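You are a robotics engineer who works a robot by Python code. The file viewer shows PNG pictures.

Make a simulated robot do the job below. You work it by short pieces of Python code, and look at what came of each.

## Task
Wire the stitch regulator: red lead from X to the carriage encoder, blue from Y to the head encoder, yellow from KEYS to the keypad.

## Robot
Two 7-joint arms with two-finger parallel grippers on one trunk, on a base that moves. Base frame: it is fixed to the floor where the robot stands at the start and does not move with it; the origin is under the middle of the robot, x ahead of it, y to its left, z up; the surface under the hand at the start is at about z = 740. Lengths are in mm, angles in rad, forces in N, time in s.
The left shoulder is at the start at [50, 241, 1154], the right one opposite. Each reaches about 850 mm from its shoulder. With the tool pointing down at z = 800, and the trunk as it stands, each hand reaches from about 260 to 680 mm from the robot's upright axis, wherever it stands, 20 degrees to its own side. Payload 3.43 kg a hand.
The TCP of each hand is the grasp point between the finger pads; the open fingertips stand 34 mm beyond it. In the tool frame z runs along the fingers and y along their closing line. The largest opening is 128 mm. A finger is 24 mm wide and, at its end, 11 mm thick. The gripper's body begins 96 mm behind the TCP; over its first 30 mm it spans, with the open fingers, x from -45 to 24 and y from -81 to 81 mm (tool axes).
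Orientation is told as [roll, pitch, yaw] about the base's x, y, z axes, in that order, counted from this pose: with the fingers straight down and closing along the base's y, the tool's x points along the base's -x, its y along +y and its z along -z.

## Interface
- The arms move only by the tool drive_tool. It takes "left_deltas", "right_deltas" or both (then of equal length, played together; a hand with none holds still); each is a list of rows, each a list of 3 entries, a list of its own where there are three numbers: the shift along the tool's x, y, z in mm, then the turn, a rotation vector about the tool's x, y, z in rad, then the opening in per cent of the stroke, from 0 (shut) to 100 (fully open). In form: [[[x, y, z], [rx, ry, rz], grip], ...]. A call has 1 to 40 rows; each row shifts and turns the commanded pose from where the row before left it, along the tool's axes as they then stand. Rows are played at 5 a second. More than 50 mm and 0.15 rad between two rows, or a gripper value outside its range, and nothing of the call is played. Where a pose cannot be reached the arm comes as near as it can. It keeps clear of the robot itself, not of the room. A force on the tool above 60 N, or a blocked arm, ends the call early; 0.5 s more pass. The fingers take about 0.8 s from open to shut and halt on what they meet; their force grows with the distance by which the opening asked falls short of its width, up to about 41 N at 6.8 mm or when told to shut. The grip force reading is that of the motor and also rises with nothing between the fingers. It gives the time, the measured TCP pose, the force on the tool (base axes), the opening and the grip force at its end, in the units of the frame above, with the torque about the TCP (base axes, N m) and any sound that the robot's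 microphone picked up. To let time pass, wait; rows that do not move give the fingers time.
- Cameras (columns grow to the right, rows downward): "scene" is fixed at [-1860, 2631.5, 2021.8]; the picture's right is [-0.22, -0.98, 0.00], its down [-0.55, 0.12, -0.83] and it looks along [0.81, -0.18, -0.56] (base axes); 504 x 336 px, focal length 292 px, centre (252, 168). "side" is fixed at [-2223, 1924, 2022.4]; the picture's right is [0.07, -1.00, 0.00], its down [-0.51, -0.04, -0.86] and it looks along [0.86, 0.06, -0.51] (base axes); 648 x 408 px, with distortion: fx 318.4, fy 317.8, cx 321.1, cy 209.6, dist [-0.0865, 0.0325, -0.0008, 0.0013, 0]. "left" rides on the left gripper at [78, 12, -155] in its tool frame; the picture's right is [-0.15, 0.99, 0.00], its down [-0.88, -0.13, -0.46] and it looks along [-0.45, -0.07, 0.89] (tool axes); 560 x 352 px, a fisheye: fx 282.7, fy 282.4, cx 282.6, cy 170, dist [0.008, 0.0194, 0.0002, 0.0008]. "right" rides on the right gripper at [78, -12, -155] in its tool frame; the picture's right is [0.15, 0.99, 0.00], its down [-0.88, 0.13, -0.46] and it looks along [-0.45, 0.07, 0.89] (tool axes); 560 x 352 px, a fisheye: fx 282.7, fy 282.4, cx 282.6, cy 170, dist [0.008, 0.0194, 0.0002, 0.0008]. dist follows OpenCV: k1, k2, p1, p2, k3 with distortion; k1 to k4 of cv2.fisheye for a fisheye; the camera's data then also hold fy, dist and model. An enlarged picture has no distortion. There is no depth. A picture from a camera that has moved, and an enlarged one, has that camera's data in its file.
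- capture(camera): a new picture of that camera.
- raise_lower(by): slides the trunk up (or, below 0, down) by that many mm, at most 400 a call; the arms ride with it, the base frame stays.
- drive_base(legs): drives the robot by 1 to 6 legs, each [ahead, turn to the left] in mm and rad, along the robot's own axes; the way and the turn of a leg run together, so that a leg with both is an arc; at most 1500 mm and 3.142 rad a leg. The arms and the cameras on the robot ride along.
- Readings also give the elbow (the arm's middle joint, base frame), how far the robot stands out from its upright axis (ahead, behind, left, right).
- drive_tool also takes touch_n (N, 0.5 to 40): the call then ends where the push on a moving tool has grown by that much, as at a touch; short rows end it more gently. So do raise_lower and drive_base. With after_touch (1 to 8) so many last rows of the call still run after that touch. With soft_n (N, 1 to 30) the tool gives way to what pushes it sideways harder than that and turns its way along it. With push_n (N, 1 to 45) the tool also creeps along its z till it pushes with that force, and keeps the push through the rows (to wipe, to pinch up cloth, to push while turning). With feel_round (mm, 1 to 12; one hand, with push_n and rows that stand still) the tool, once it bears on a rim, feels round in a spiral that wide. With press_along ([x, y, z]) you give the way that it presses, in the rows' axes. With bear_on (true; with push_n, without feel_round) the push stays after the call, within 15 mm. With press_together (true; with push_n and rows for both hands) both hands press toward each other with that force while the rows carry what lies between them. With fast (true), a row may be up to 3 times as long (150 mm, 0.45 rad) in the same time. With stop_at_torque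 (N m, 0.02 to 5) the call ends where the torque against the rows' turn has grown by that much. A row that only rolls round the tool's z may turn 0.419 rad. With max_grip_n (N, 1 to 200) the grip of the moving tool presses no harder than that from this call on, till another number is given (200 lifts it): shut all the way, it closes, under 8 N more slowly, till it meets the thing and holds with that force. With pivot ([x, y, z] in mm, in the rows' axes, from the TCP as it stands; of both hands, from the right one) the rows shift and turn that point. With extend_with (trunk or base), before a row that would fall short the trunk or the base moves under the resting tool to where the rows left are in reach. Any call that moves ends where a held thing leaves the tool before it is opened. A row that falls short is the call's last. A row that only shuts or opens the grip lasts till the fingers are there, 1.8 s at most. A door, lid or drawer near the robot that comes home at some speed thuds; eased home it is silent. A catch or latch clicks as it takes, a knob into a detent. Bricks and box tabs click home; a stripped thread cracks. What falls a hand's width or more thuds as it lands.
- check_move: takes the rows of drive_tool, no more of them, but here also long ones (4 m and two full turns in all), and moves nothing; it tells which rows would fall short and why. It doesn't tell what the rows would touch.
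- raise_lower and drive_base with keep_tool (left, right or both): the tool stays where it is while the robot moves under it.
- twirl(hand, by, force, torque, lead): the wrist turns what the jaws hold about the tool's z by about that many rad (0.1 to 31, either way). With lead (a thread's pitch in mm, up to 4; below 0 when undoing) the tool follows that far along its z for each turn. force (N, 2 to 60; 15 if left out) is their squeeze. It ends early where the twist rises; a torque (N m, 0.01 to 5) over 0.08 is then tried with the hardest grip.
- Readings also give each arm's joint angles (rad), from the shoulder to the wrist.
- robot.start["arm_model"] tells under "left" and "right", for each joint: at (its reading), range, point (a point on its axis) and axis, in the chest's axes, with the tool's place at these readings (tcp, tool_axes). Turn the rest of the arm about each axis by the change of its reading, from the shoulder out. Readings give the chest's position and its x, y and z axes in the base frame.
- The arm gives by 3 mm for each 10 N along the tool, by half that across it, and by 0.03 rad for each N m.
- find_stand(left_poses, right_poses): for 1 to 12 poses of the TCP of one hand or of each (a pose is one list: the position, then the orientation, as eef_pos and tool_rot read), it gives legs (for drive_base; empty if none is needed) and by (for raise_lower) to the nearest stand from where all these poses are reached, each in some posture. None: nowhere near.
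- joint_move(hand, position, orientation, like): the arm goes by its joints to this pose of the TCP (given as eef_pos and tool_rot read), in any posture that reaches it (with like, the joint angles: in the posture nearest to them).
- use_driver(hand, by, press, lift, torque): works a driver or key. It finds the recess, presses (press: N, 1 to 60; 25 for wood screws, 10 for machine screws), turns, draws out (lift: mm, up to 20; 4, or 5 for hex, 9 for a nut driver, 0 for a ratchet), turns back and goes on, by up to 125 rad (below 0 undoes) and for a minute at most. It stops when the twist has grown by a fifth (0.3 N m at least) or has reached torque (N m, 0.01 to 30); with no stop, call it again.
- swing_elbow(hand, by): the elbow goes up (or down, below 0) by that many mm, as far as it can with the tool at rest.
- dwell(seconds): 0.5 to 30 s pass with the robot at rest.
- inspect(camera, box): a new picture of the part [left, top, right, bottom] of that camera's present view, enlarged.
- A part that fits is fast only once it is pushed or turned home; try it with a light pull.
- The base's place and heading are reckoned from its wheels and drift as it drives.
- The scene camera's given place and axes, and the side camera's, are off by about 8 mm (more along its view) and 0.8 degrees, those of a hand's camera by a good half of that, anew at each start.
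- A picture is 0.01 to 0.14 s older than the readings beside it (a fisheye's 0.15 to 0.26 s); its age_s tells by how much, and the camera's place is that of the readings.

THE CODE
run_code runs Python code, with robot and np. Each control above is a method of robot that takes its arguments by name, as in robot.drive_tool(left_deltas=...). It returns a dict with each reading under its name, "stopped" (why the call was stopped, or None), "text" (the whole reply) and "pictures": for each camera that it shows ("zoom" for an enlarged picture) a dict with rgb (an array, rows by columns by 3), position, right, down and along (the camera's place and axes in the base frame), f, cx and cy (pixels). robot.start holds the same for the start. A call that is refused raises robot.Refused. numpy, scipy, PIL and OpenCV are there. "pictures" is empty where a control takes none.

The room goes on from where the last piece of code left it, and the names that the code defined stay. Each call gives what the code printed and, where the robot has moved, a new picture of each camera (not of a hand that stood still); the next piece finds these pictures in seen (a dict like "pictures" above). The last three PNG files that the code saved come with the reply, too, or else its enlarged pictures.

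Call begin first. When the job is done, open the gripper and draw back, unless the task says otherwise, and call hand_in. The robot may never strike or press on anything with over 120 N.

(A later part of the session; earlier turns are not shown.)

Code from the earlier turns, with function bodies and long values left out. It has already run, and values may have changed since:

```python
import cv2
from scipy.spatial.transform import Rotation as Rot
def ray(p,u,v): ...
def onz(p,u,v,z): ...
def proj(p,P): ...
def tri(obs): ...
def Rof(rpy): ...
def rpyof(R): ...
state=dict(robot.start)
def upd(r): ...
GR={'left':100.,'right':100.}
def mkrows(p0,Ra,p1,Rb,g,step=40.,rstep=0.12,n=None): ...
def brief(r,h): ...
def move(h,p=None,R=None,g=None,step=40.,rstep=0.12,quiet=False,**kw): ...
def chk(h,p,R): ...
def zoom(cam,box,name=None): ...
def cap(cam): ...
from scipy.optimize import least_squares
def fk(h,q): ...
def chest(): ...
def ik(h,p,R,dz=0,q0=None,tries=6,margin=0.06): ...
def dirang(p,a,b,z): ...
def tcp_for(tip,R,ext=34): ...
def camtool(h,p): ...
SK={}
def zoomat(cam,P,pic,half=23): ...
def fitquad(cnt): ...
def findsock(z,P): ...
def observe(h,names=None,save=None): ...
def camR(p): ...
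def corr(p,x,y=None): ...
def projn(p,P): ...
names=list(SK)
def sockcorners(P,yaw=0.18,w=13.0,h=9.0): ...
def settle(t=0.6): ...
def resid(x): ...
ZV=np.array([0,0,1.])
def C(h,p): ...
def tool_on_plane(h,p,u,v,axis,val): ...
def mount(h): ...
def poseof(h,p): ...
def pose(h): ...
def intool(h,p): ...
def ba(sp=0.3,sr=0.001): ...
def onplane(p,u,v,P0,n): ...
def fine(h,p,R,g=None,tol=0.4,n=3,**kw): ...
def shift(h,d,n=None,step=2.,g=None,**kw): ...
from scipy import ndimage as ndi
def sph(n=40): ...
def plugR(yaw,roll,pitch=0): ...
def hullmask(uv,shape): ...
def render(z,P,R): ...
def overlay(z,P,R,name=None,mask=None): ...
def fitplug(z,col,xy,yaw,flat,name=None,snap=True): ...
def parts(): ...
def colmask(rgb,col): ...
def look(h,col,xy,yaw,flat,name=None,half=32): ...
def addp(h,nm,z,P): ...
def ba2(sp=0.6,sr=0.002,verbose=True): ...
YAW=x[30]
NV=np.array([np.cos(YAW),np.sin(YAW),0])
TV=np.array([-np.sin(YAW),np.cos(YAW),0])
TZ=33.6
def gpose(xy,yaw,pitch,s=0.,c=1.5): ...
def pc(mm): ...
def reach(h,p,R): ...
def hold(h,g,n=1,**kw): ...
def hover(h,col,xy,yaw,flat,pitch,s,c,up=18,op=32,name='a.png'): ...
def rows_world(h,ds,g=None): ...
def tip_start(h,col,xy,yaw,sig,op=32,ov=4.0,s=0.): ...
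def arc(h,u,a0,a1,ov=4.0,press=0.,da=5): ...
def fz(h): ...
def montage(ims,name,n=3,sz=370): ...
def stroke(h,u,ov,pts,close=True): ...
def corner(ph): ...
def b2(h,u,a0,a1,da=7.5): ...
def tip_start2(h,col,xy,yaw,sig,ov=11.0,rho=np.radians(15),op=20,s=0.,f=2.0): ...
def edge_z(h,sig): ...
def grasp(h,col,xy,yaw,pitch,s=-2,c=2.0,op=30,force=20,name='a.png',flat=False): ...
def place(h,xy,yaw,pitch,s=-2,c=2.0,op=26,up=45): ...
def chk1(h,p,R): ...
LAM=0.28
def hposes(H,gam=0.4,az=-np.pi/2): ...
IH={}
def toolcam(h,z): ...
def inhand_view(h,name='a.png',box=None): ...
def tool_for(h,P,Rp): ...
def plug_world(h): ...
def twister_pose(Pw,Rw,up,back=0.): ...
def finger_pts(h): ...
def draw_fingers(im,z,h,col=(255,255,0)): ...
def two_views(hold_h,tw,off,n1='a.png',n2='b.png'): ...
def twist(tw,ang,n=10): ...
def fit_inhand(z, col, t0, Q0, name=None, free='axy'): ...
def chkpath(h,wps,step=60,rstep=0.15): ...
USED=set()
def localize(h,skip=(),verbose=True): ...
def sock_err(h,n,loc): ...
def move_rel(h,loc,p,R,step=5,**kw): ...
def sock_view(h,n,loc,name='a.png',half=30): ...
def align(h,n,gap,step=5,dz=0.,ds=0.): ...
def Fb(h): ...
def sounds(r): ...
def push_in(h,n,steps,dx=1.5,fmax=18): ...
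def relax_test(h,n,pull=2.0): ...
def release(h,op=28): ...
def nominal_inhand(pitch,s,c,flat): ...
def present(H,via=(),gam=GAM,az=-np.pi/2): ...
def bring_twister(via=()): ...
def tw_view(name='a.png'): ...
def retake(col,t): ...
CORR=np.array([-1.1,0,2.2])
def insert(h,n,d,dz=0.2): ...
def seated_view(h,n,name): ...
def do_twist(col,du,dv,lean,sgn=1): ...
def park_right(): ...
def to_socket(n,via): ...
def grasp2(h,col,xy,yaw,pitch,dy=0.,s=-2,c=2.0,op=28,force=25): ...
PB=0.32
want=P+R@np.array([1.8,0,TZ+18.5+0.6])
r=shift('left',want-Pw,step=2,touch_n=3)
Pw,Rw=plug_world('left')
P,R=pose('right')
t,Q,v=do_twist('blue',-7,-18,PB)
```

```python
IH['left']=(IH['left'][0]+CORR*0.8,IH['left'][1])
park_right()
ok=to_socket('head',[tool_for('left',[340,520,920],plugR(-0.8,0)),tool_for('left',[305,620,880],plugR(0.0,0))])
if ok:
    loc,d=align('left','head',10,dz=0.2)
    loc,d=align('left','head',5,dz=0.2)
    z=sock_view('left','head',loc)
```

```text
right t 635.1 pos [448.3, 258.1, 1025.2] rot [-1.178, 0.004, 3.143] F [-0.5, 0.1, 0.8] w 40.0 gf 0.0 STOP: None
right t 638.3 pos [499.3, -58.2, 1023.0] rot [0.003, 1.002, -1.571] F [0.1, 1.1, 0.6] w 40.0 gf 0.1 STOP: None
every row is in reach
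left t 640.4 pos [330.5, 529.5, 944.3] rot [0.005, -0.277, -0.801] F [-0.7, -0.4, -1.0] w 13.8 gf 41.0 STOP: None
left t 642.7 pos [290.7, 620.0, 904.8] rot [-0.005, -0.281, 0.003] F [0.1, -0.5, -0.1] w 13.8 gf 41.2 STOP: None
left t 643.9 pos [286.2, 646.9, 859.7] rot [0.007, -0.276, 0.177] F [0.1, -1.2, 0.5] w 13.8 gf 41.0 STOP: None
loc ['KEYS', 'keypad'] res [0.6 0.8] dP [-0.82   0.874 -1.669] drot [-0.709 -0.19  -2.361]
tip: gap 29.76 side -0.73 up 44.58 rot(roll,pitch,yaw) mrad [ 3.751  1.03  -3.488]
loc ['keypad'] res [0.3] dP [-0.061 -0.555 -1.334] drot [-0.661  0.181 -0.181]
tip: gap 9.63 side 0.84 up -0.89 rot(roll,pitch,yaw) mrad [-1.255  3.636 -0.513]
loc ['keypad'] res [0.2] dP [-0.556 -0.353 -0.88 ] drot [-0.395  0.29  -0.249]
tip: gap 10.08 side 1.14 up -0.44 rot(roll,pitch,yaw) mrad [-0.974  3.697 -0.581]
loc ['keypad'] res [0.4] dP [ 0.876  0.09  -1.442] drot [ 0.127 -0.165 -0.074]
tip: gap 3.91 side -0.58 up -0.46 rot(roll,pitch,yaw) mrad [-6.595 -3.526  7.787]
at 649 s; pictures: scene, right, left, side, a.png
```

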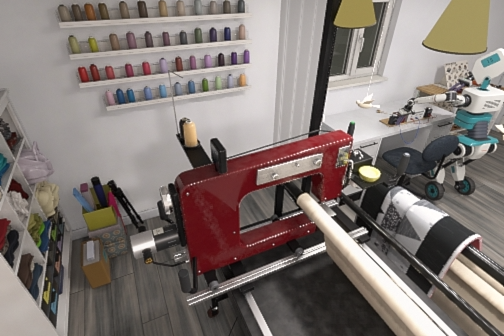

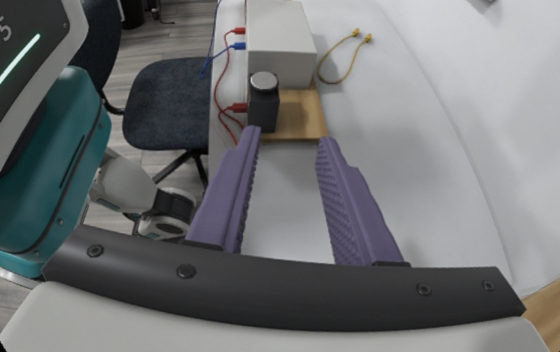

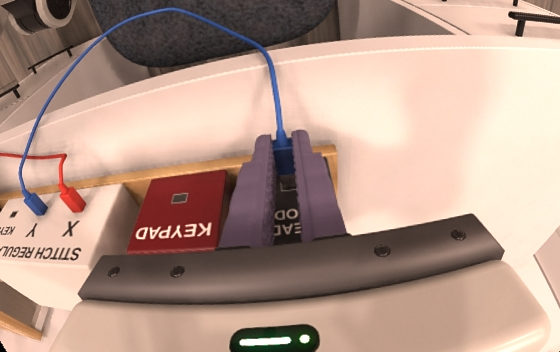

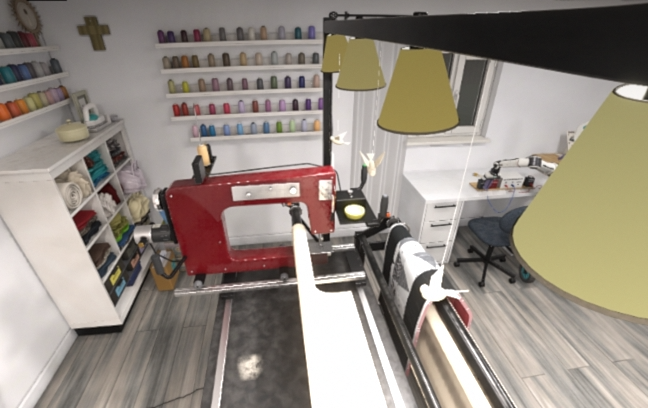

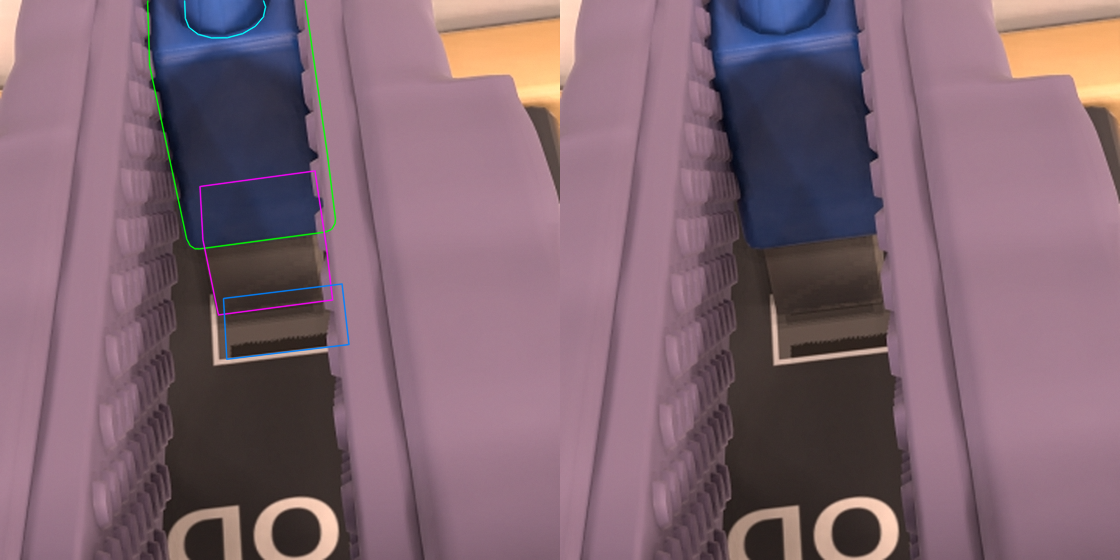

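```python
def edge_obs(zc,n,y):
    zy=corr(zc,np.zeros(6),y);g=cv2.GaussianBlur(zc['rgb'].astype(np.float32).mean(2),(0,0),0.8);out=[]
    for P,inw in [(SK[n]+ZV*4.5+TV*s,-ZV) for s in(-4.5,-3,-1.5,0,1.5)]+[(SK[n]-TV*6.52+ZV*s,TV) for s in(0.5,1.5,2.5,3.5)]:
        ss=np.arange(-2.6,2.6,0.05);uv=projn(zy,P+ss[:,None]*inw)
        pr=ndi.map_coordinates(g,[uv[:,1],uv[:,0]],order=1);gr=-np.gradient(pr)
        k=int(np.argmax(gr))
        if gr[k]<3 or k in(0,len(ss)-1): continue
        e=TV if inw[2] else ZV;a=projn(zy,[P-e,P+e]);dd=a[1]-a[0];nn=np.array([-dd[1],dd[0]])/np.linalg.norm(dd)
        out.append((P,uv[k],nn))
    return out
YPR=np.zeros(6)
def localize(h,skip=(),verbose=True,edges=True):
    pic=cap(h);cp=C(h,pic);obs=[]
    for n in names:
        if n in skip or n in USED: continue
        z=zoomat(h,SK[n],cp)
        if z is None: continue
        zc=C(h,z);q=findsock(zc,SK[n])
        if q is not None: obs.append((n,zc,q))
    eo=[];ze=None
    def f(y):
        r=[(projn(corr(zc,np.zeros(6),y),sockcorners(SK[n],YAW,13.05,9.0))-q).ravel() for n,zc,q in obs]
        if eo:
            zy=corr(ze,np.zeros(6),y);r.append(np.array([(projn(zy,P)[0]-uv)@nn for P,uv,nn in eo]))
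        return np.concatenate(r+[(y-YPR)/([1.2]*3+[0.002]*3)])
    while True:
        o=least_squares(f,YPR.copy(),x_scale=[1]*3+[0.004]*3,loss='soft_l1')
        if not obs: e=np.zeros(0);break
        e=np.abs(o.fun[:8*len(obs)]).reshape(-1,8).max(1)
        if e.max()<5: break
        obs.pop(int(np.argmax(e)))
    y=o.x
    if edges and skip and EDGES[0]:
        ze=C(h,zoomat(h,SK[skip[0]],cp));eo=edge_obs(ze,skip[0],y)
        o=least_squares(f,y,x_scale=[1]*3+[0.004]*3,loss='soft_l1');y=o.x
        if verbose: print('edge res',o.fun[8*len(obs):-6].round(1))
    P,R=poseof(h,pic);D=Rot.from_rotvec(y[3:]).as_matrix()
    P2=cp['position']+y[:3]+D@(P-cp['position']);R2=D@R
    if verbose: print('loc',[o_[0] for o_ in obs],'res',e.round(1),'dP',P2-P,'drot',y[3:]*1000)
    return P2,R2,y
EDGES=[True];YPR=np.array([0,0,-1.,0,0,0])
loc=localize('left',skip=('head',));d=sock_err('left','head',loc)
loc,d=align('left','head',5,dz=0.2)
z=sock_view('left','head',loc)
```

```text
edge res [-0.2  0.1  0.4 -0.3  0.1 -0.3  0.1 -0.3  0.1]
loc ['keypad'] res [0.4] dP [-0.719  0.758 -0.034] drot [ 0.362 -0.185 -0.104]
tip: gap 5.36 side 0.37 up 0.95 rot(roll,pitch,yaw) mrad [-6.368 -3.589  7.757]
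edge res [-0.2  0.1  0.4 -0.3  0.1 -0.3  0.1 -0.4  0.1]
loc ['keypad'] res [0.5] dP [-0.749  0.766 -0.009] drot [ 0.4   -0.22  -0.072]
tip: gap 5.39 side 0.38 up 0.98 rot(roll,pitch,yaw) mrad [-6.337 -3.63   7.788]
edge res [-0.1 -0.1 -0.1  0.2  0.2  0.2 -0.3  0.2 -0.3]
loc ['keypad'] res [0.3] dP [0.265 0.505 0.698] drot [ 0.017 -0.771  0.306]
tip: gap 5.30 side 0.08 up 0.82 rot(roll,pitch,yaw) mrad [ 4.861  0.659 -1.196]
at 650 s; pictures: scene, side, a.png
```

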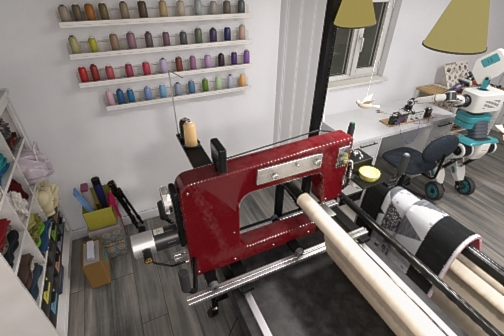

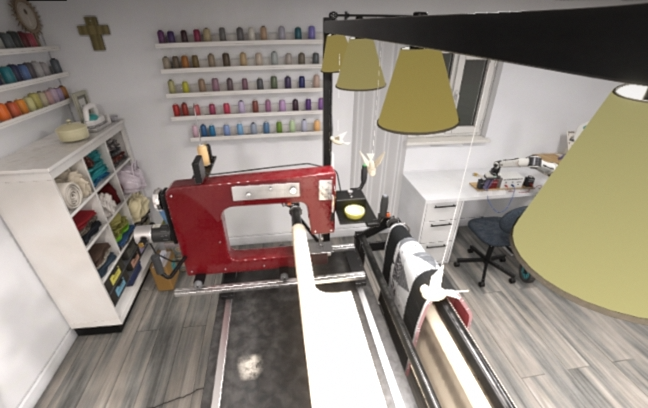

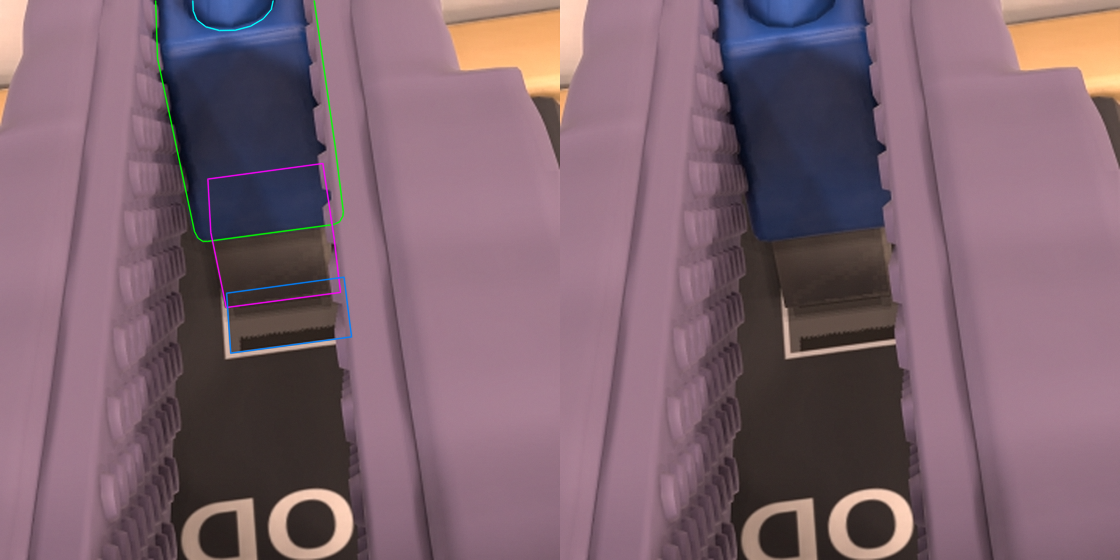

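```python
def insert(h,n,d,dz=0.2):
    shift(h,-TV*(d@TV)+ZV*(dz-d[2]),n=1);EDGES[0]=False
    try:
        for k in range(3):
            r=shift(h,NV*3.0,step=0.75,touch_n=7);settle()
            loc=localize(h,skip=(n,),verbose=False);d=sock_err(h,n,loc);print(k,'F',Fb(h),r['stopped'],sounds(r))
            if r['stopped'] or -Fb(h)[0]>7: return loc,False
        snap=False
        for k in range(14):
            F=Fb(h);c=np.clip(F[1:]*0.2,-0.7,0.7)*(np.abs(F[1:])>1)
            r=shift(h,NV*1.5+TV*c[0]+ZV*c[1],n=2,touch_n=15);s1=sounds(r);st=r['stopped'];s1+=sounds(settle())
            snap|=any('snap' in s for s in s1)
            loc=localize(h,skip=(n,),verbose=False);d=sock_err(h,n,loc);print(k,'F',Fb(h),st,s1)
            if st or -Fb(h)[0]>15 or (snap and -Fb(h)[0]>11): break
        return loc,snap
    finally: pass
loc,snap=insert('left','head',d);print('snap',snap)
z=sock_view('left','head',loc,'b.png')
if snap:
    relax_test('left','head');release('left');USED.add('head');seated_view('left','head','a.png')
EDGES[0]=True
zz=zoom('side',[420,155,540,215],'c.png')
```

```text
tip: gap 1.71 side -0.74 up -0.48 rot(roll,pitch,yaw) mrad [ 3.974  1.499 -0.208]
0 F [0.2 0.2 0.2] None []
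tip: gap -0.81 side 0.12 up -0.56 rot(roll,pitch,yaw) mrad [ 5.667  1.864 -0.956]
1 F [ 0.1 -0.4 -0.4] None []
tip: gap -3.26 side -0.12 up 0.21 rot(roll,pitch,yaw) mrad [ 6.716  2.967 -0.589]
2 F [-2.3  0.7 -0. ] None []
tip: gap -4.96 side -0.68 up -0.66 rot(roll,pitch,yaw) mrad [ 5.676  4.386 -1.257]
0 F [-3.6  0.4  0.4] None []
tip: gap -6.09 side -0.28 up -0.16 rot(roll,pitch,yaw) mrad [ 5.42   0.169 -1.856]
1 F [-2.7 -0.1  1.6] None []
tip: gap -6.92 side -0.34 up -0.12 rot(roll,pitch,yaw) mrad [ 5.511  3.868 -1.322]
2 F [-3.5 -0.2  0.6] None []
tip: gap -7.40 side -0.26 up -0.10 rot(roll,pitch,yaw) mrad [5.068 7.231 0.889]
3 F [-5.7 -0.   0.9] None []
tip: gap -7.99 side -0.25 up -0.01 rot(roll,pitch,yaw) mrad [6.011 8.426 0.426]
4 F [-7.3  0.5  1.1] None []
tip: gap -8.90 side -0.59 up -0.72 rot(roll,pitch,yaw) mrad [ 3.555 13.363 -1.129]
5 F [-8.6 -1.4  1.3] None []
tip: gap -9.28 side -0.36 up -0.35 rot(roll,pitch,yaw) mrad [ 5.445 14.472  0.912]
6 F [-10.2  -0.3   1.5] None []
tip: gap -12.66 side -0.50 up -0.65 rot(roll,pitch,yaw) mrad [ 4.857 13.045 -1.582]
7 F [-8.  -1.   1.1] None ['heard: snap']
tip: gap -13.49 side -0.25 up -0.29 rot(roll,pitch,yaw) mrad [ 4.704 14.116 -2.063]
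8 F [-9.1 -0.6  0.1] None []
tip: gap -12.75 side 0.29 up 0.55 rot(roll,pitch,yaw) mrad [ 5.747 17.666 -0.385]
9 F [-11.4   0.2   0.1] None []
snap True
F [-9.  -0.4 -0.2] []
F [-6.6  0.6  0. ] []
F [-4.7 -0.1  0.1] []
F [-2.3  1.   0. ] []
F [ 2.   1.7 -0.3] []
tip: gap -13.10 side 0.05 up 0.32 rot(roll,pitch,yaw) mrad [ 7.147  0.163 -0.631]
F [0.2 0.3 0.3]
tip: gap -13.50 side -0.24 up -0.23 rot(roll,pitch,yaw) mrad [ 3.671  5.707 -2.706]
None
loc ['KEYS', 'keypad'] res [0.6 0.2] dP [-0.151  2.092 -0.486] drot [-0.522 -0.228  0.892]
at 681 s; pictures: scene, left, side, b.png, a.png, c.png
```

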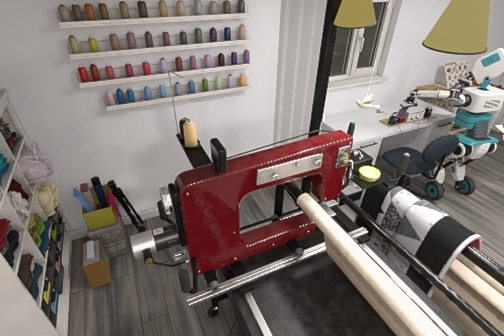

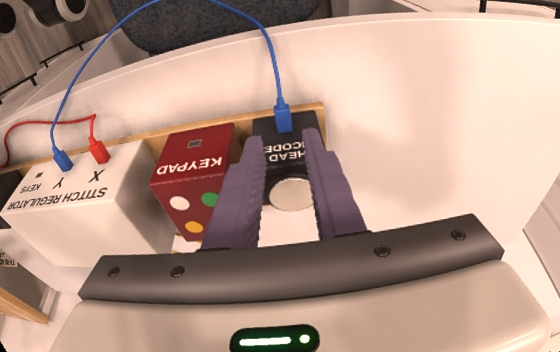

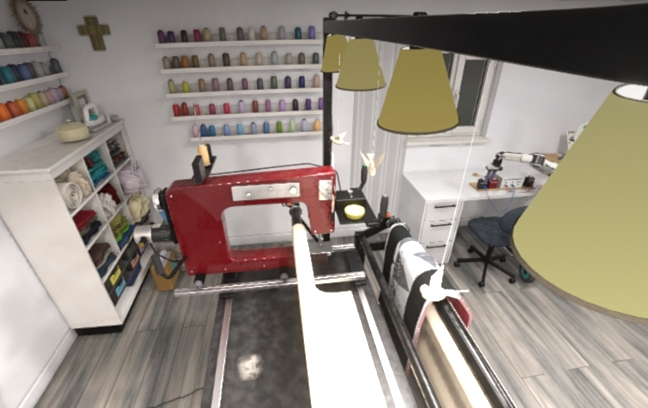

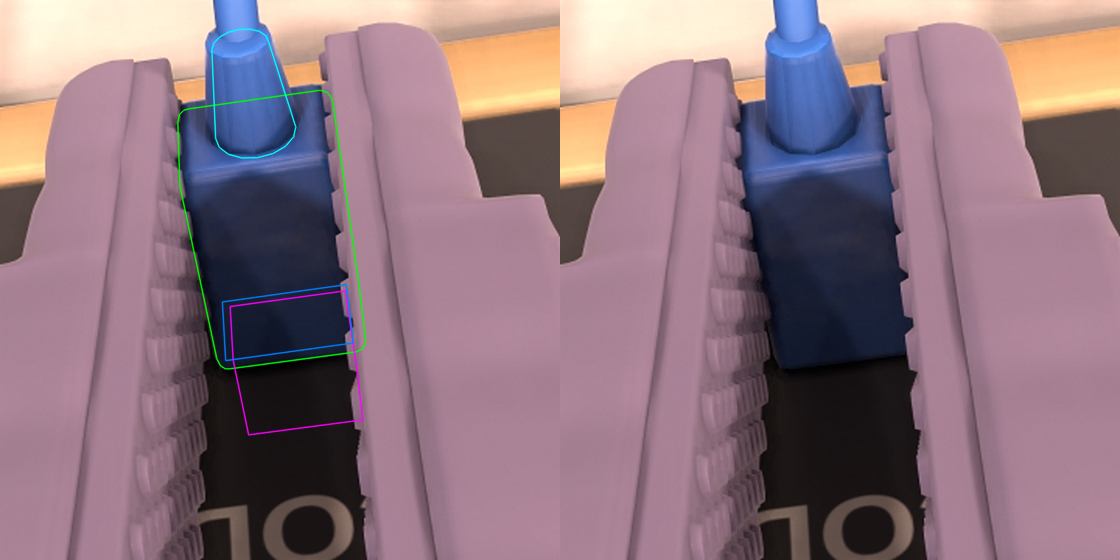

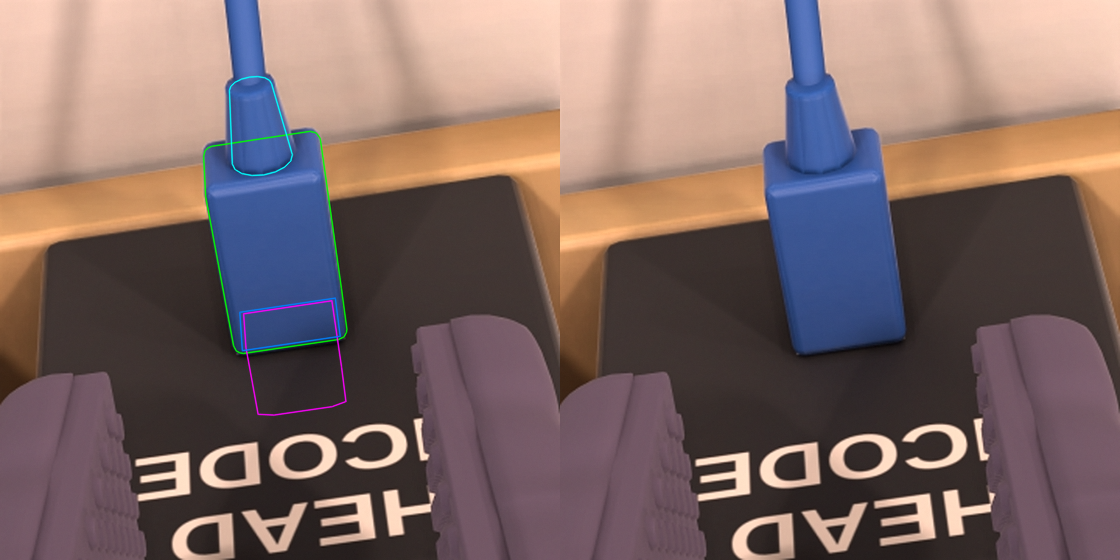

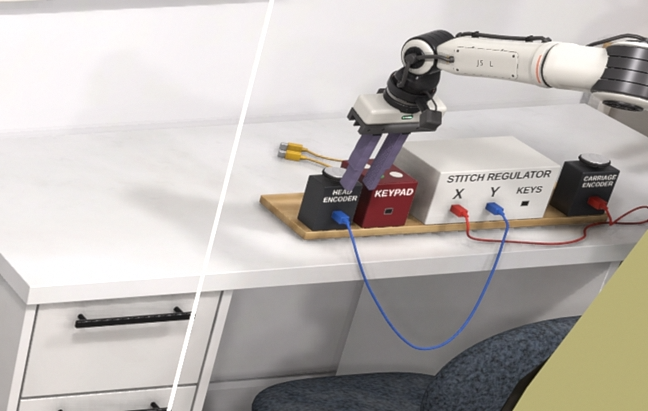

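```python
p,R=gpose([724,588],1.16,-0.42,-3,2)
wps=[([310,640,960],Rof([0,-0.3,0.3])),([560,560,960],Rof([0,-0.42,0.9])),(p+[0,0,70],R)]
t=chkpath('left',wps+[(p,R)]);print(t)
for p_,R_ in wps: r=move('left',p_,R_,g=pc(90))
settle()
oy2=look('left','yellow',[724,588],1.16,False,'a.png',half=40)
oy1=look('left','yellow',[688,603],1.2,False,'b.png',half=40)
```

```text
every row is in reach
left t 681.7 pos [311.1, 643.0, 958.1] rot [0.001, -0.307, 0.299] F [0.0, -0.1, 0.2] w 89.5 gf 0.0 STOP: None
left t 683.6 pos [560.3, 559.5, 958.2] rot [0.005, -0.416, 0.895] F [-0.4, -0.1, 0.5] w 89.5 gf 0.1 STOP: None
left t 685.2 pos [712.6, 571.0, 852.7] rot [-0.003, -0.422, 1.148] F [-0.8, -0.6, 0.1] w 89.5 gf 0.0 STOP: None
plug [728.732 589.014 747.5  ] yaw 1.153 upright fill 0.981 score 18933
plug [692.054 605.3   747.5  ] yaw 1.163 upright fill 0.970 score 17894
at 686 s; pictures: scene, left, side, a.png, b.png
```

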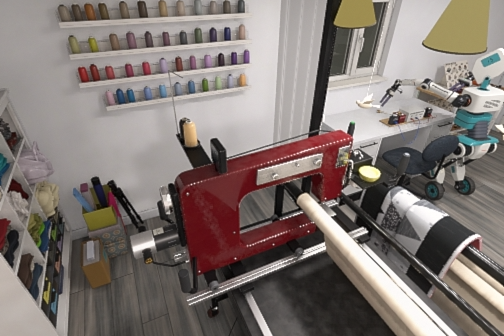

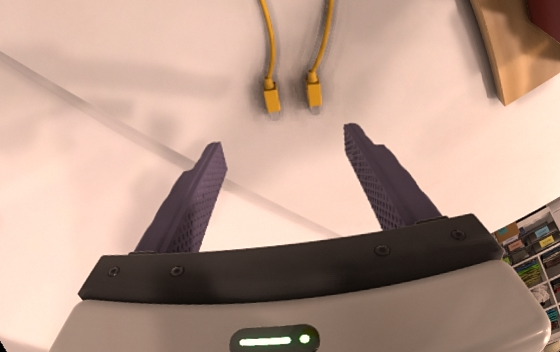

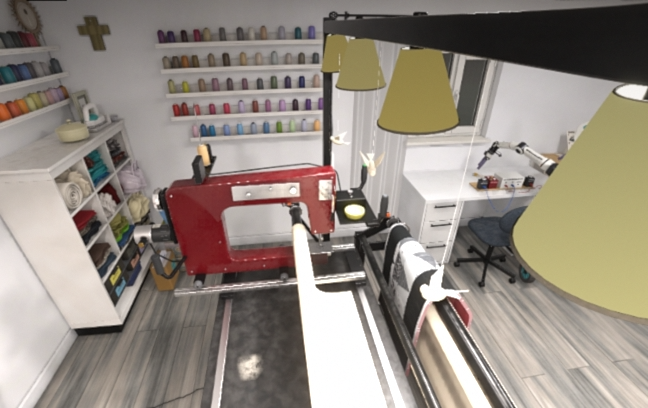

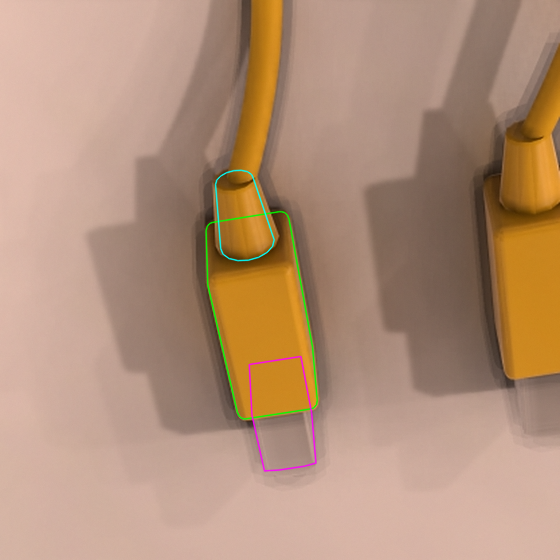

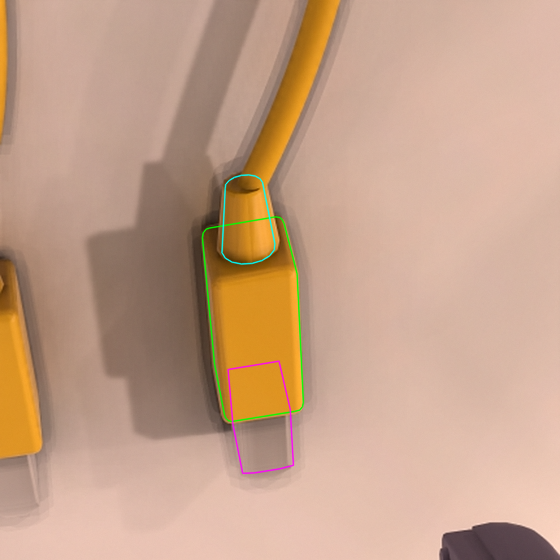

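```python
PY=-0.45
o=grasp2('left','yellow',oy2[0],oy2[1],PY,s=-2)
assert 10.5<state['left_gripper_width']<12.5
shift('left',[0,0,35],step=10);settle()
wps=[tool_for('left',[735,470,800],plugR(0.6,np.pi/2)),tool_for('left',[735,340,800],plugR(-0.2,np.pi/2)),tool_for('left',[700,210,795],plugR(-1.0,np.pi/2)),tool_for('left',[630,100,780],plugR(-1.7,np.pi/2))]
t=chkpath('left',wps);print(t);assert 'every row' in t
for p_,R_ in wps:
    r=move('left',p_,R_,step=15,rstep=0.1);assert not r['stopped']
settle()
zz=zoom('side',[440,150,560,210],'c.png')
```

```text
REACH left hand would fall short: row 1, 2 (row 1: joint 1, 2 at its end (1 is at the shoulder); short by 25.0 mm and 0.017 rad; another posture of the arm reaches the last pose; with extend_with the robot looks for a place from which the rows are in reach)
Traceback (most recent call last):
  File "code100", line 3, in <module>
    o=grasp2('left','yellow',oy2[0],oy2[1],PY,s=-2)
  File "code91", line 3, in grasp2
    p,R=gpose(xy,yaw+dy,pitch,s,c);assert reach(h,p+[0,0,20],R)
                                          ~~~~~^^^^^^^^^^^^^^^^
AssertionError
at 686 s; pictures: scene, side
```

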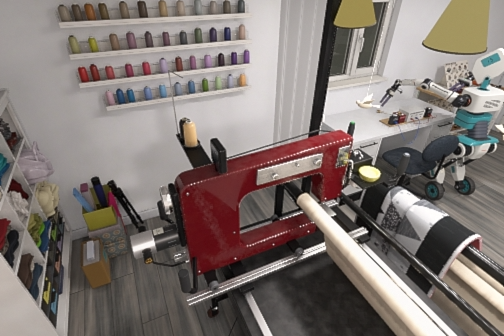

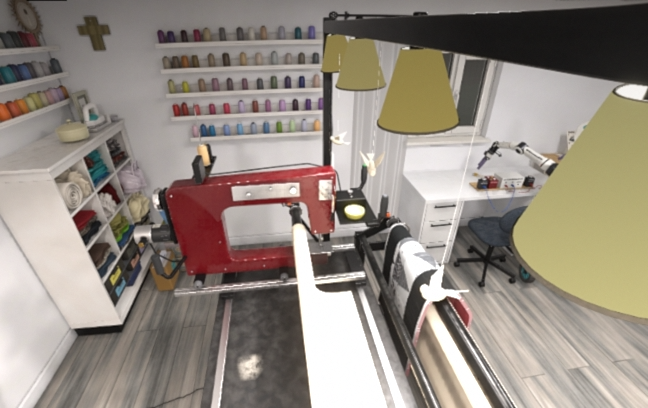

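```python
print(state['left_joint angles'],state['left_elbow'])
Rl=Rof([0,PY,1.1])
r=move('left',[660,560,950],Rl)
e,q=ik('left',[680,560,950],Rl,q0=[1.6,0.8,-1.5,1.0,1.6,-1.3,1.2]);print(e,q)
r=upd(robot.joint_move(hand='left',position=[680,560,950],orientation=list(rpyof(Rl)),like=q.tolist()));brief(r,'left');print(r['left_joint angles'],r['left_elbow'])
p,R=gpose(oy2[0],oy2[1],PY,-2,2);print(chk('left',p,R))
```

```text
[-1.164, 2.552, 0.358, 0.75, 2.171, -1.04, 1.087] [386.5, 408.2, 1141.3]
left t 686.9 pos [661.3, 558.6, 948.3] rot [-0.004, -0.444, 1.103] F [0.0, 0.3, 0.5] w 89.5 gf 0.0 STOP: None
7.125937309479506e-07 [ 1.755  0.921 -1.505  1.016  1.136 -1.629  1.134]
left t 692.3 pos [679.8, 560.4, 949.9] rot [-0.003, -0.448, 1.105] F [-0.1, -0.5, 0.1] w 89.5 gf 0.1 STOP: None
[1.71, 0.925, -1.447, 1.023, 1.103, -1.635, 1.136] [336.7, 476.2, 1091.7]
every row is in reach
at 692 s; pictures: scene, left, side
```

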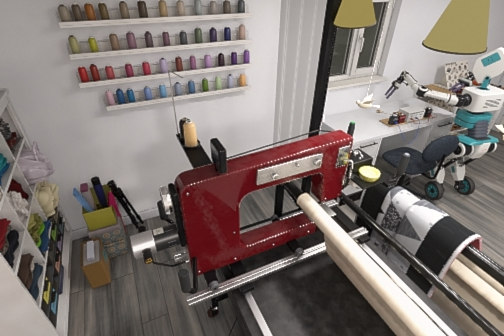

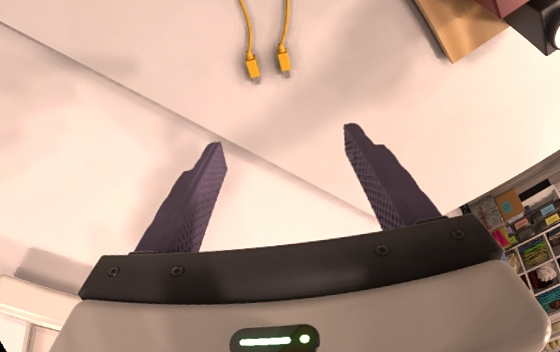

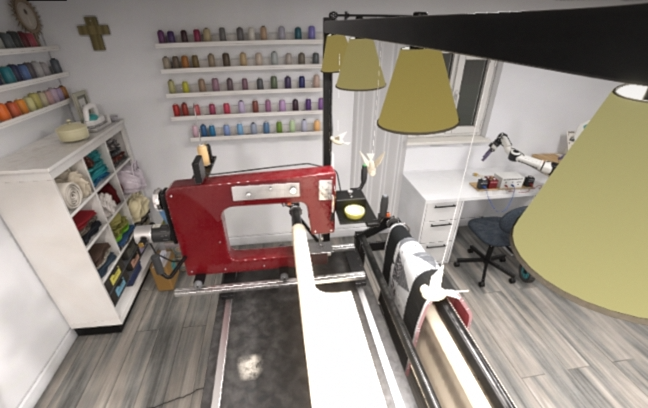

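```python
r=move('left',p+[0,0,70],R,g=pc(28))
o=grasp2('left','yellow',oy2[0],oy2[1],PY,s=-2)
assert 10.5<state['left_gripper_width']<12.5
shift('left',[0,0,35],step=10);settle()
wps=[tool_for('left',[735,470,800],plugR(0.6,np.pi/2)),tool_for('left',[735,340,800],plugR(-0.2,np.pi/2)),tool_for('left',[700,210,795],plugR(-1.0,np.pi/2)),tool_for('left',[630,100,780],plugR(-1.7,np.pi/2))]
t=chkpath('left',wps);print(t);assert 'every row' in t
for p_,R_ in wps:
    r=move('left',p_,R_,step=15,rstep=0.1);assert not r['stopped']
settle()
zz=zoom('side',[440,150,560,210],'c.png')
```

```text
left t 693.7 pos [721.3, 571.8, 847.0] rot [0.002, -0.453, 1.147] F [0.4, -0.5, 0.0] w 27.5 gf 0.1 STOP: None
plug [729.12  588.644 747.5  ] yaw 1.149 upright fill 0.975 score 21373
left t 696.9 pos [721.9, 571.8, 774.6] rot [0.004, -0.453, 1.149] F [-0.2, 0.1, 0.3] w 27.5 gf 0.0 STOP: None
left t 698.3 pos [721.3, 572.5, 775.5] rot [0.001, -0.453, 1.149] F [0.2, -0.5, 0.7] w 11.5 gf 24.1 STOP: None
every row is in reach
left t 702.2 pos [721.6, 459.3, 829.7] rot [0.0, -0.446, 0.601] F [0.2, -0.5, -0.5] w 11.5 gf 24.6 STOP: None
left t 704.3 pos [719.3, 341.4, 827.4] rot [-0.001, -0.448, -0.2] F [1.1, 0.4, -0.2] w 11.6 gf 24.6 STOP: None
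left t 706.7 pos [688.7, 224.4, 826.5] rot [0.002, -0.449, -1.004] F [0.1, 0.7, -0.8] w 11.6 gf 24.7 STOP: None
left t 708.9 pos [633.2, 115.4, 808.7] rot [-0.006, -0.451, -1.696] F [0.1, -0.6, 0.2] w 11.6 gf 24.1 STOP: None
at 710 s; pictures: scene, left, side, a.png, c.png
```

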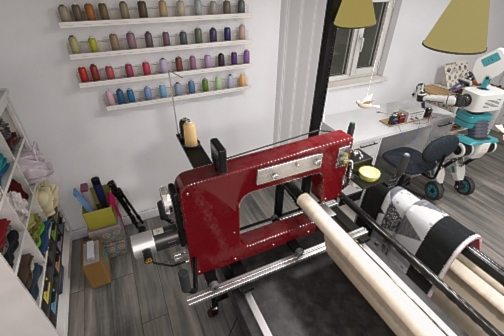

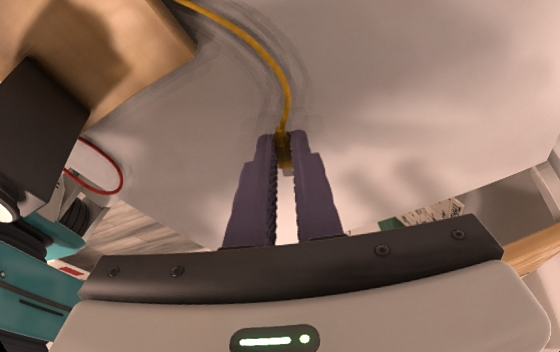

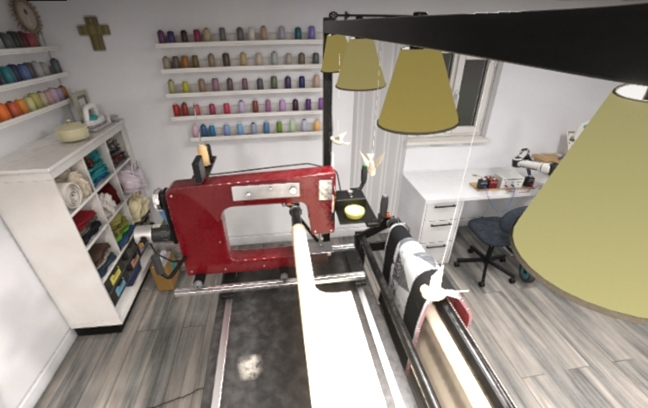

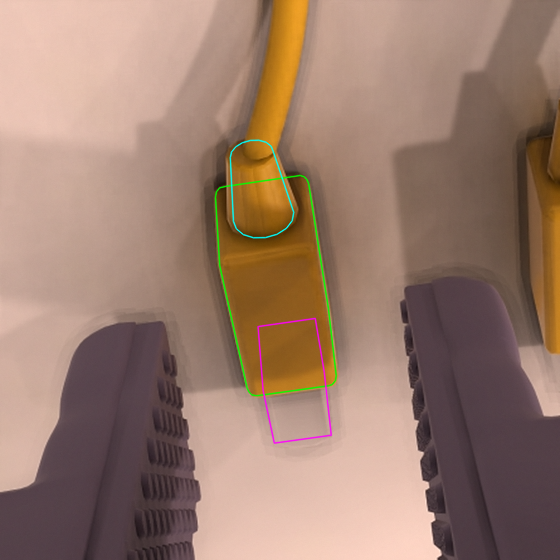

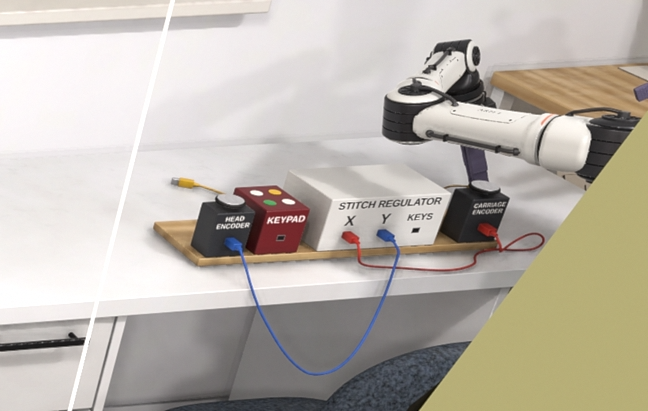

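```python
place('left',[630,70],-1.55,PY,s=-2,c=2.0,up=50)
oy2=look('left','yellow',[630,70],-1.55,False,'a.png',half=45)
p,R=gpose(oy1[0],oy1[1],-0.36,-3,2)
wps=[([680,230,940],Rof([0,-0.36,-0.6])),([690,430,940],Rof([0,-0.36,0.5])),(p+[0,0,70],R)]
t=chkpath('left',wps+[(p,R)]);print(t);assert 'every row' in t
for p_,R_ in wps: r=move('left',p_,R_,g=pc(60))
settle()
oy1=look('left','yellow',oy1[0],oy1[1],False,'b.png',half=45)
print(state['left_joint angles'])
```

```text
left t 712.7 pos [627.9, 85.3, 775.1] rot [0.005, -0.448, -1.553] F [-0.1, -0.3, -0.4] w 11.5 gf 24.5 STOP: None
plug [631.59   73.718 747.5  ] yaw -1.817 upright fill 0.969 score 19478
every row is in reach
left t 717.6 pos [682.1, 229.1, 937.0] rot [0.005, -0.36, -0.601] F [0.4, -0.1, -0.3] w 60.4 gf 0.1 STOP: None
left t 720.0 pos [687.9, 429.9, 941.8] rot [0.002, -0.356, 0.5] F [-0.1, -0.4, 0.0] w 60.4 gf 0.1 STOP: None
left t 721.6 pos [686.6, 587.8, 845.7] rot [-0.002, -0.356, 1.162] F [0.4, 0.2, 0.2] w 60.4 gf 0.1 STOP: None
plug [692.132 603.23  747.5  ] yaw 1.298 upright fill 0.980 score 16923
[1.543, 0.871, -1.461, 0.784, 1.178, -1.445, 1.08]
at 722 s; pictures: scene, left, side, a.png, b.png
```

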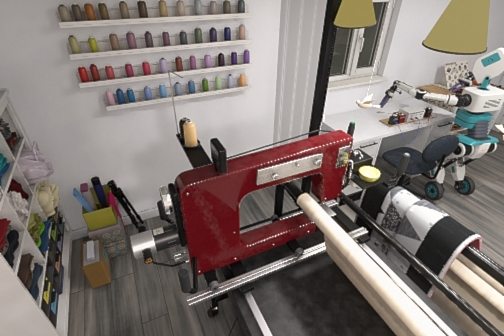

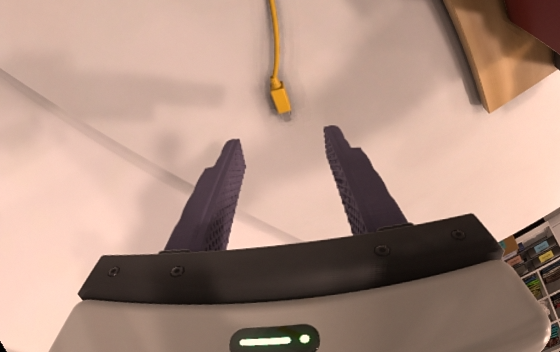

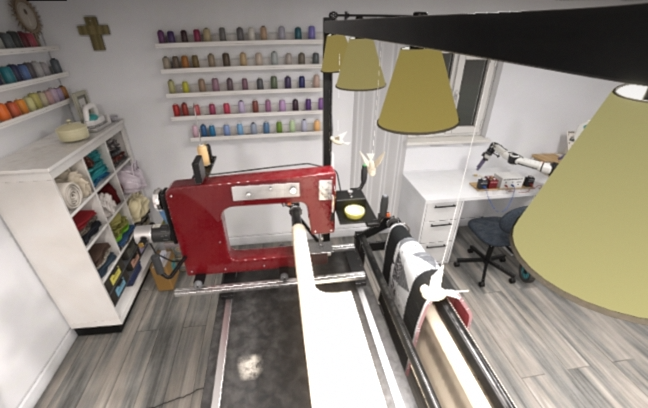

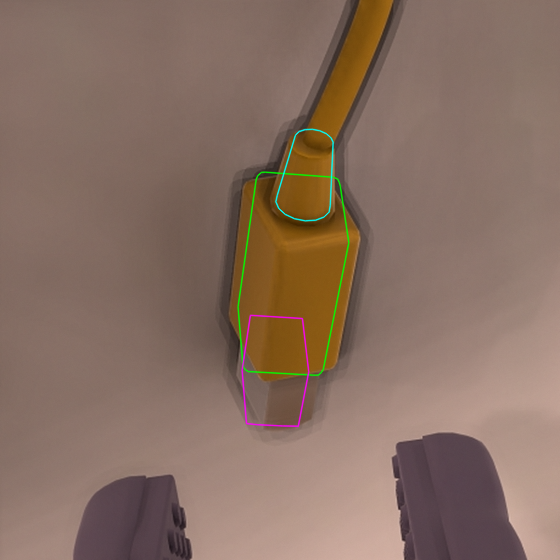

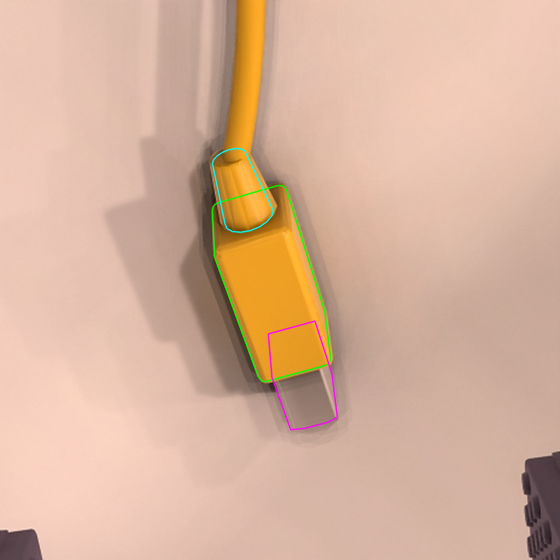

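```python
PY=-0.38
o=grasp2('left','yellow',oy1[0],oy1[1],PY,s=-2)
assert 10.5<state['left_gripper_width']<12.5
shift('left',[0,0,35],step=10);settle()
wps=[tool_for('left',[725,500,800],plugR(0.6,np.pi/2)),tool_for('left',[745,370,800],plugR(-0.2,np.pi/2)),tool_for('left',[730,220,795],plugR(-1.0,np.pi/2)),tool_for('left',[690,60,785],plugR(-1.8,np.pi/2))]
t=chkpath('left',wps);print(t);assert 'every row' in t
for p_,R_ in wps:
    r=move('left',p_,R_,step=15,rstep=0.1);assert not r['stopped']
settle()
zz=zoom('right',[250,0,460,210],'c.png')
```

```text
plug [691.476 602.837 747.5  ] yaw 1.294 upright fill 0.976 score 22210
left t 725.4 pos [686.2, 587.9, 776.8] rot [0.002, -0.378, 1.294] F [0.8, 0.5, 0.6] w 28.4 gf 0.0 STOP: None
left t 726.8 pos [686.0, 588.1, 776.6] rot [0.0, -0.38, 1.293] F [0.2, -0.8, 0.6] w 11.4 gf 21.7 STOP: None
every row is in reach
left t 730.4 pos [712.7, 489.3, 830.2] rot [0.001, -0.374, 0.606] F [-1.0, 0.2, -0.1] w 11.4 gf 22.0 STOP: None
left t 732.7 pos [730.8, 373.3, 830.0] rot [-0.002, -0.381, -0.201] F [-0.8, -0.4, -1.2] w 11.4 gf 21.8 STOP: None
left t 735.0 pos [721.0, 233.4, 823.7] rot [-0.004, -0.379, -0.994] F [-0.2, 0.9, 0.1] w 11.4 gf 22.1 STOP: None
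left t 737.7 pos [691.5, 74.6, 814.8] rot [0.001, -0.379, -1.802] F [-0.9, -0.8, 0.3] w 11.4 gf 22.3 STOP: None
at 738 s; pictures: scene, left, side, a.png, c.png
```

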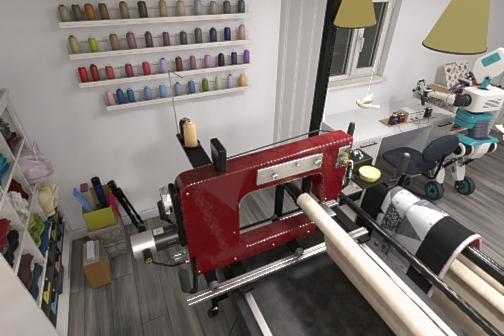

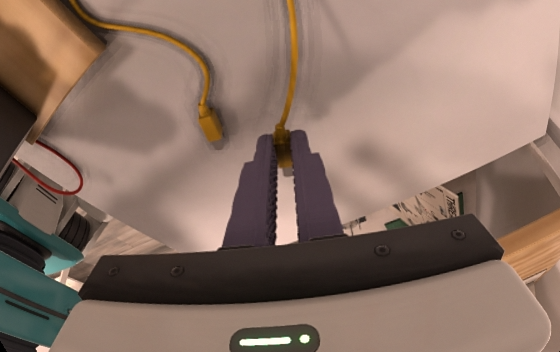

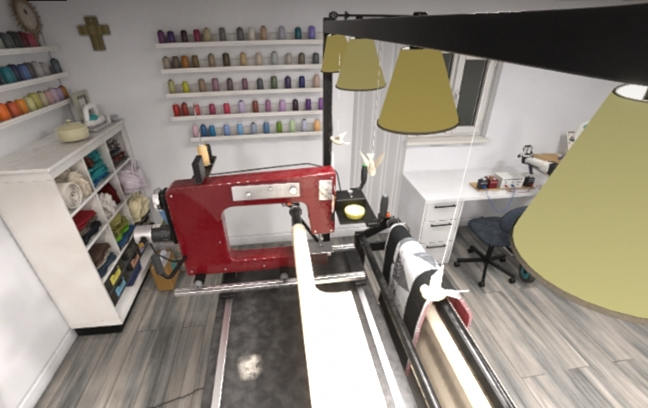

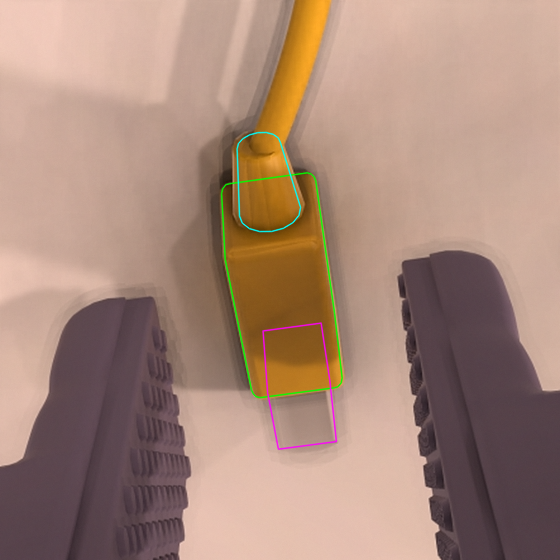

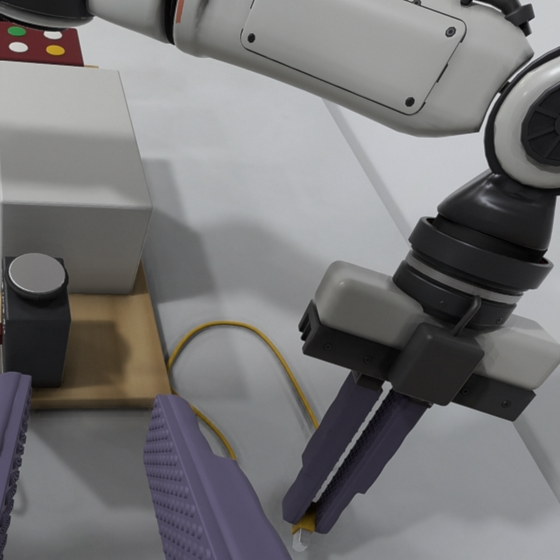

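```python
place('left',[685,45],-1.8,PY,s=-2,c=2.0,up=50)
oy1=look('left','yellow',[685,45],-1.8,False,'a.png',half=45)
r=move('left',[632,92,830],Rof([0,-LAM,-1.6]),g=pc(50));settle()
oy2=look('left','yellow',[631,72],-1.6,False,'b.png',half=45)
o_=look('left','yellow',[631,72],-1.6,True,'c.png',half=45)
```

```text
left t 742.0 pos [688.9, 57.5, 778.2] rot [-0.001, -0.382, -1.801] F [-0.5, 0.7, 0.2] w 11.4 gf 22.4 STOP: stopped in row 8 (left hand): the force on the tool changed by as much as was asked; the commanded pose now lies on the row's line, as far along as the tool got
plug [686.011  44.764 747.5  ] yaw -1.787 upright fill 0.974 score 18261
left t 746.8 pos [631.5, 91.6, 831.0] rot [0.002, -0.272, -1.605] F [-0.2, 0.5, 0.0] w 50.3 gf 0.1 STOP: None
plug [630.7    79.337 747.5  ] yaw -1.742 upright fill 0.978 score 18144
plug [631.117  78.159 746.   ] yaw -1.723 flat fill 0.825 score 14107
at 747 s; pictures: scene, left, side, a.png, b.png, c.png
```

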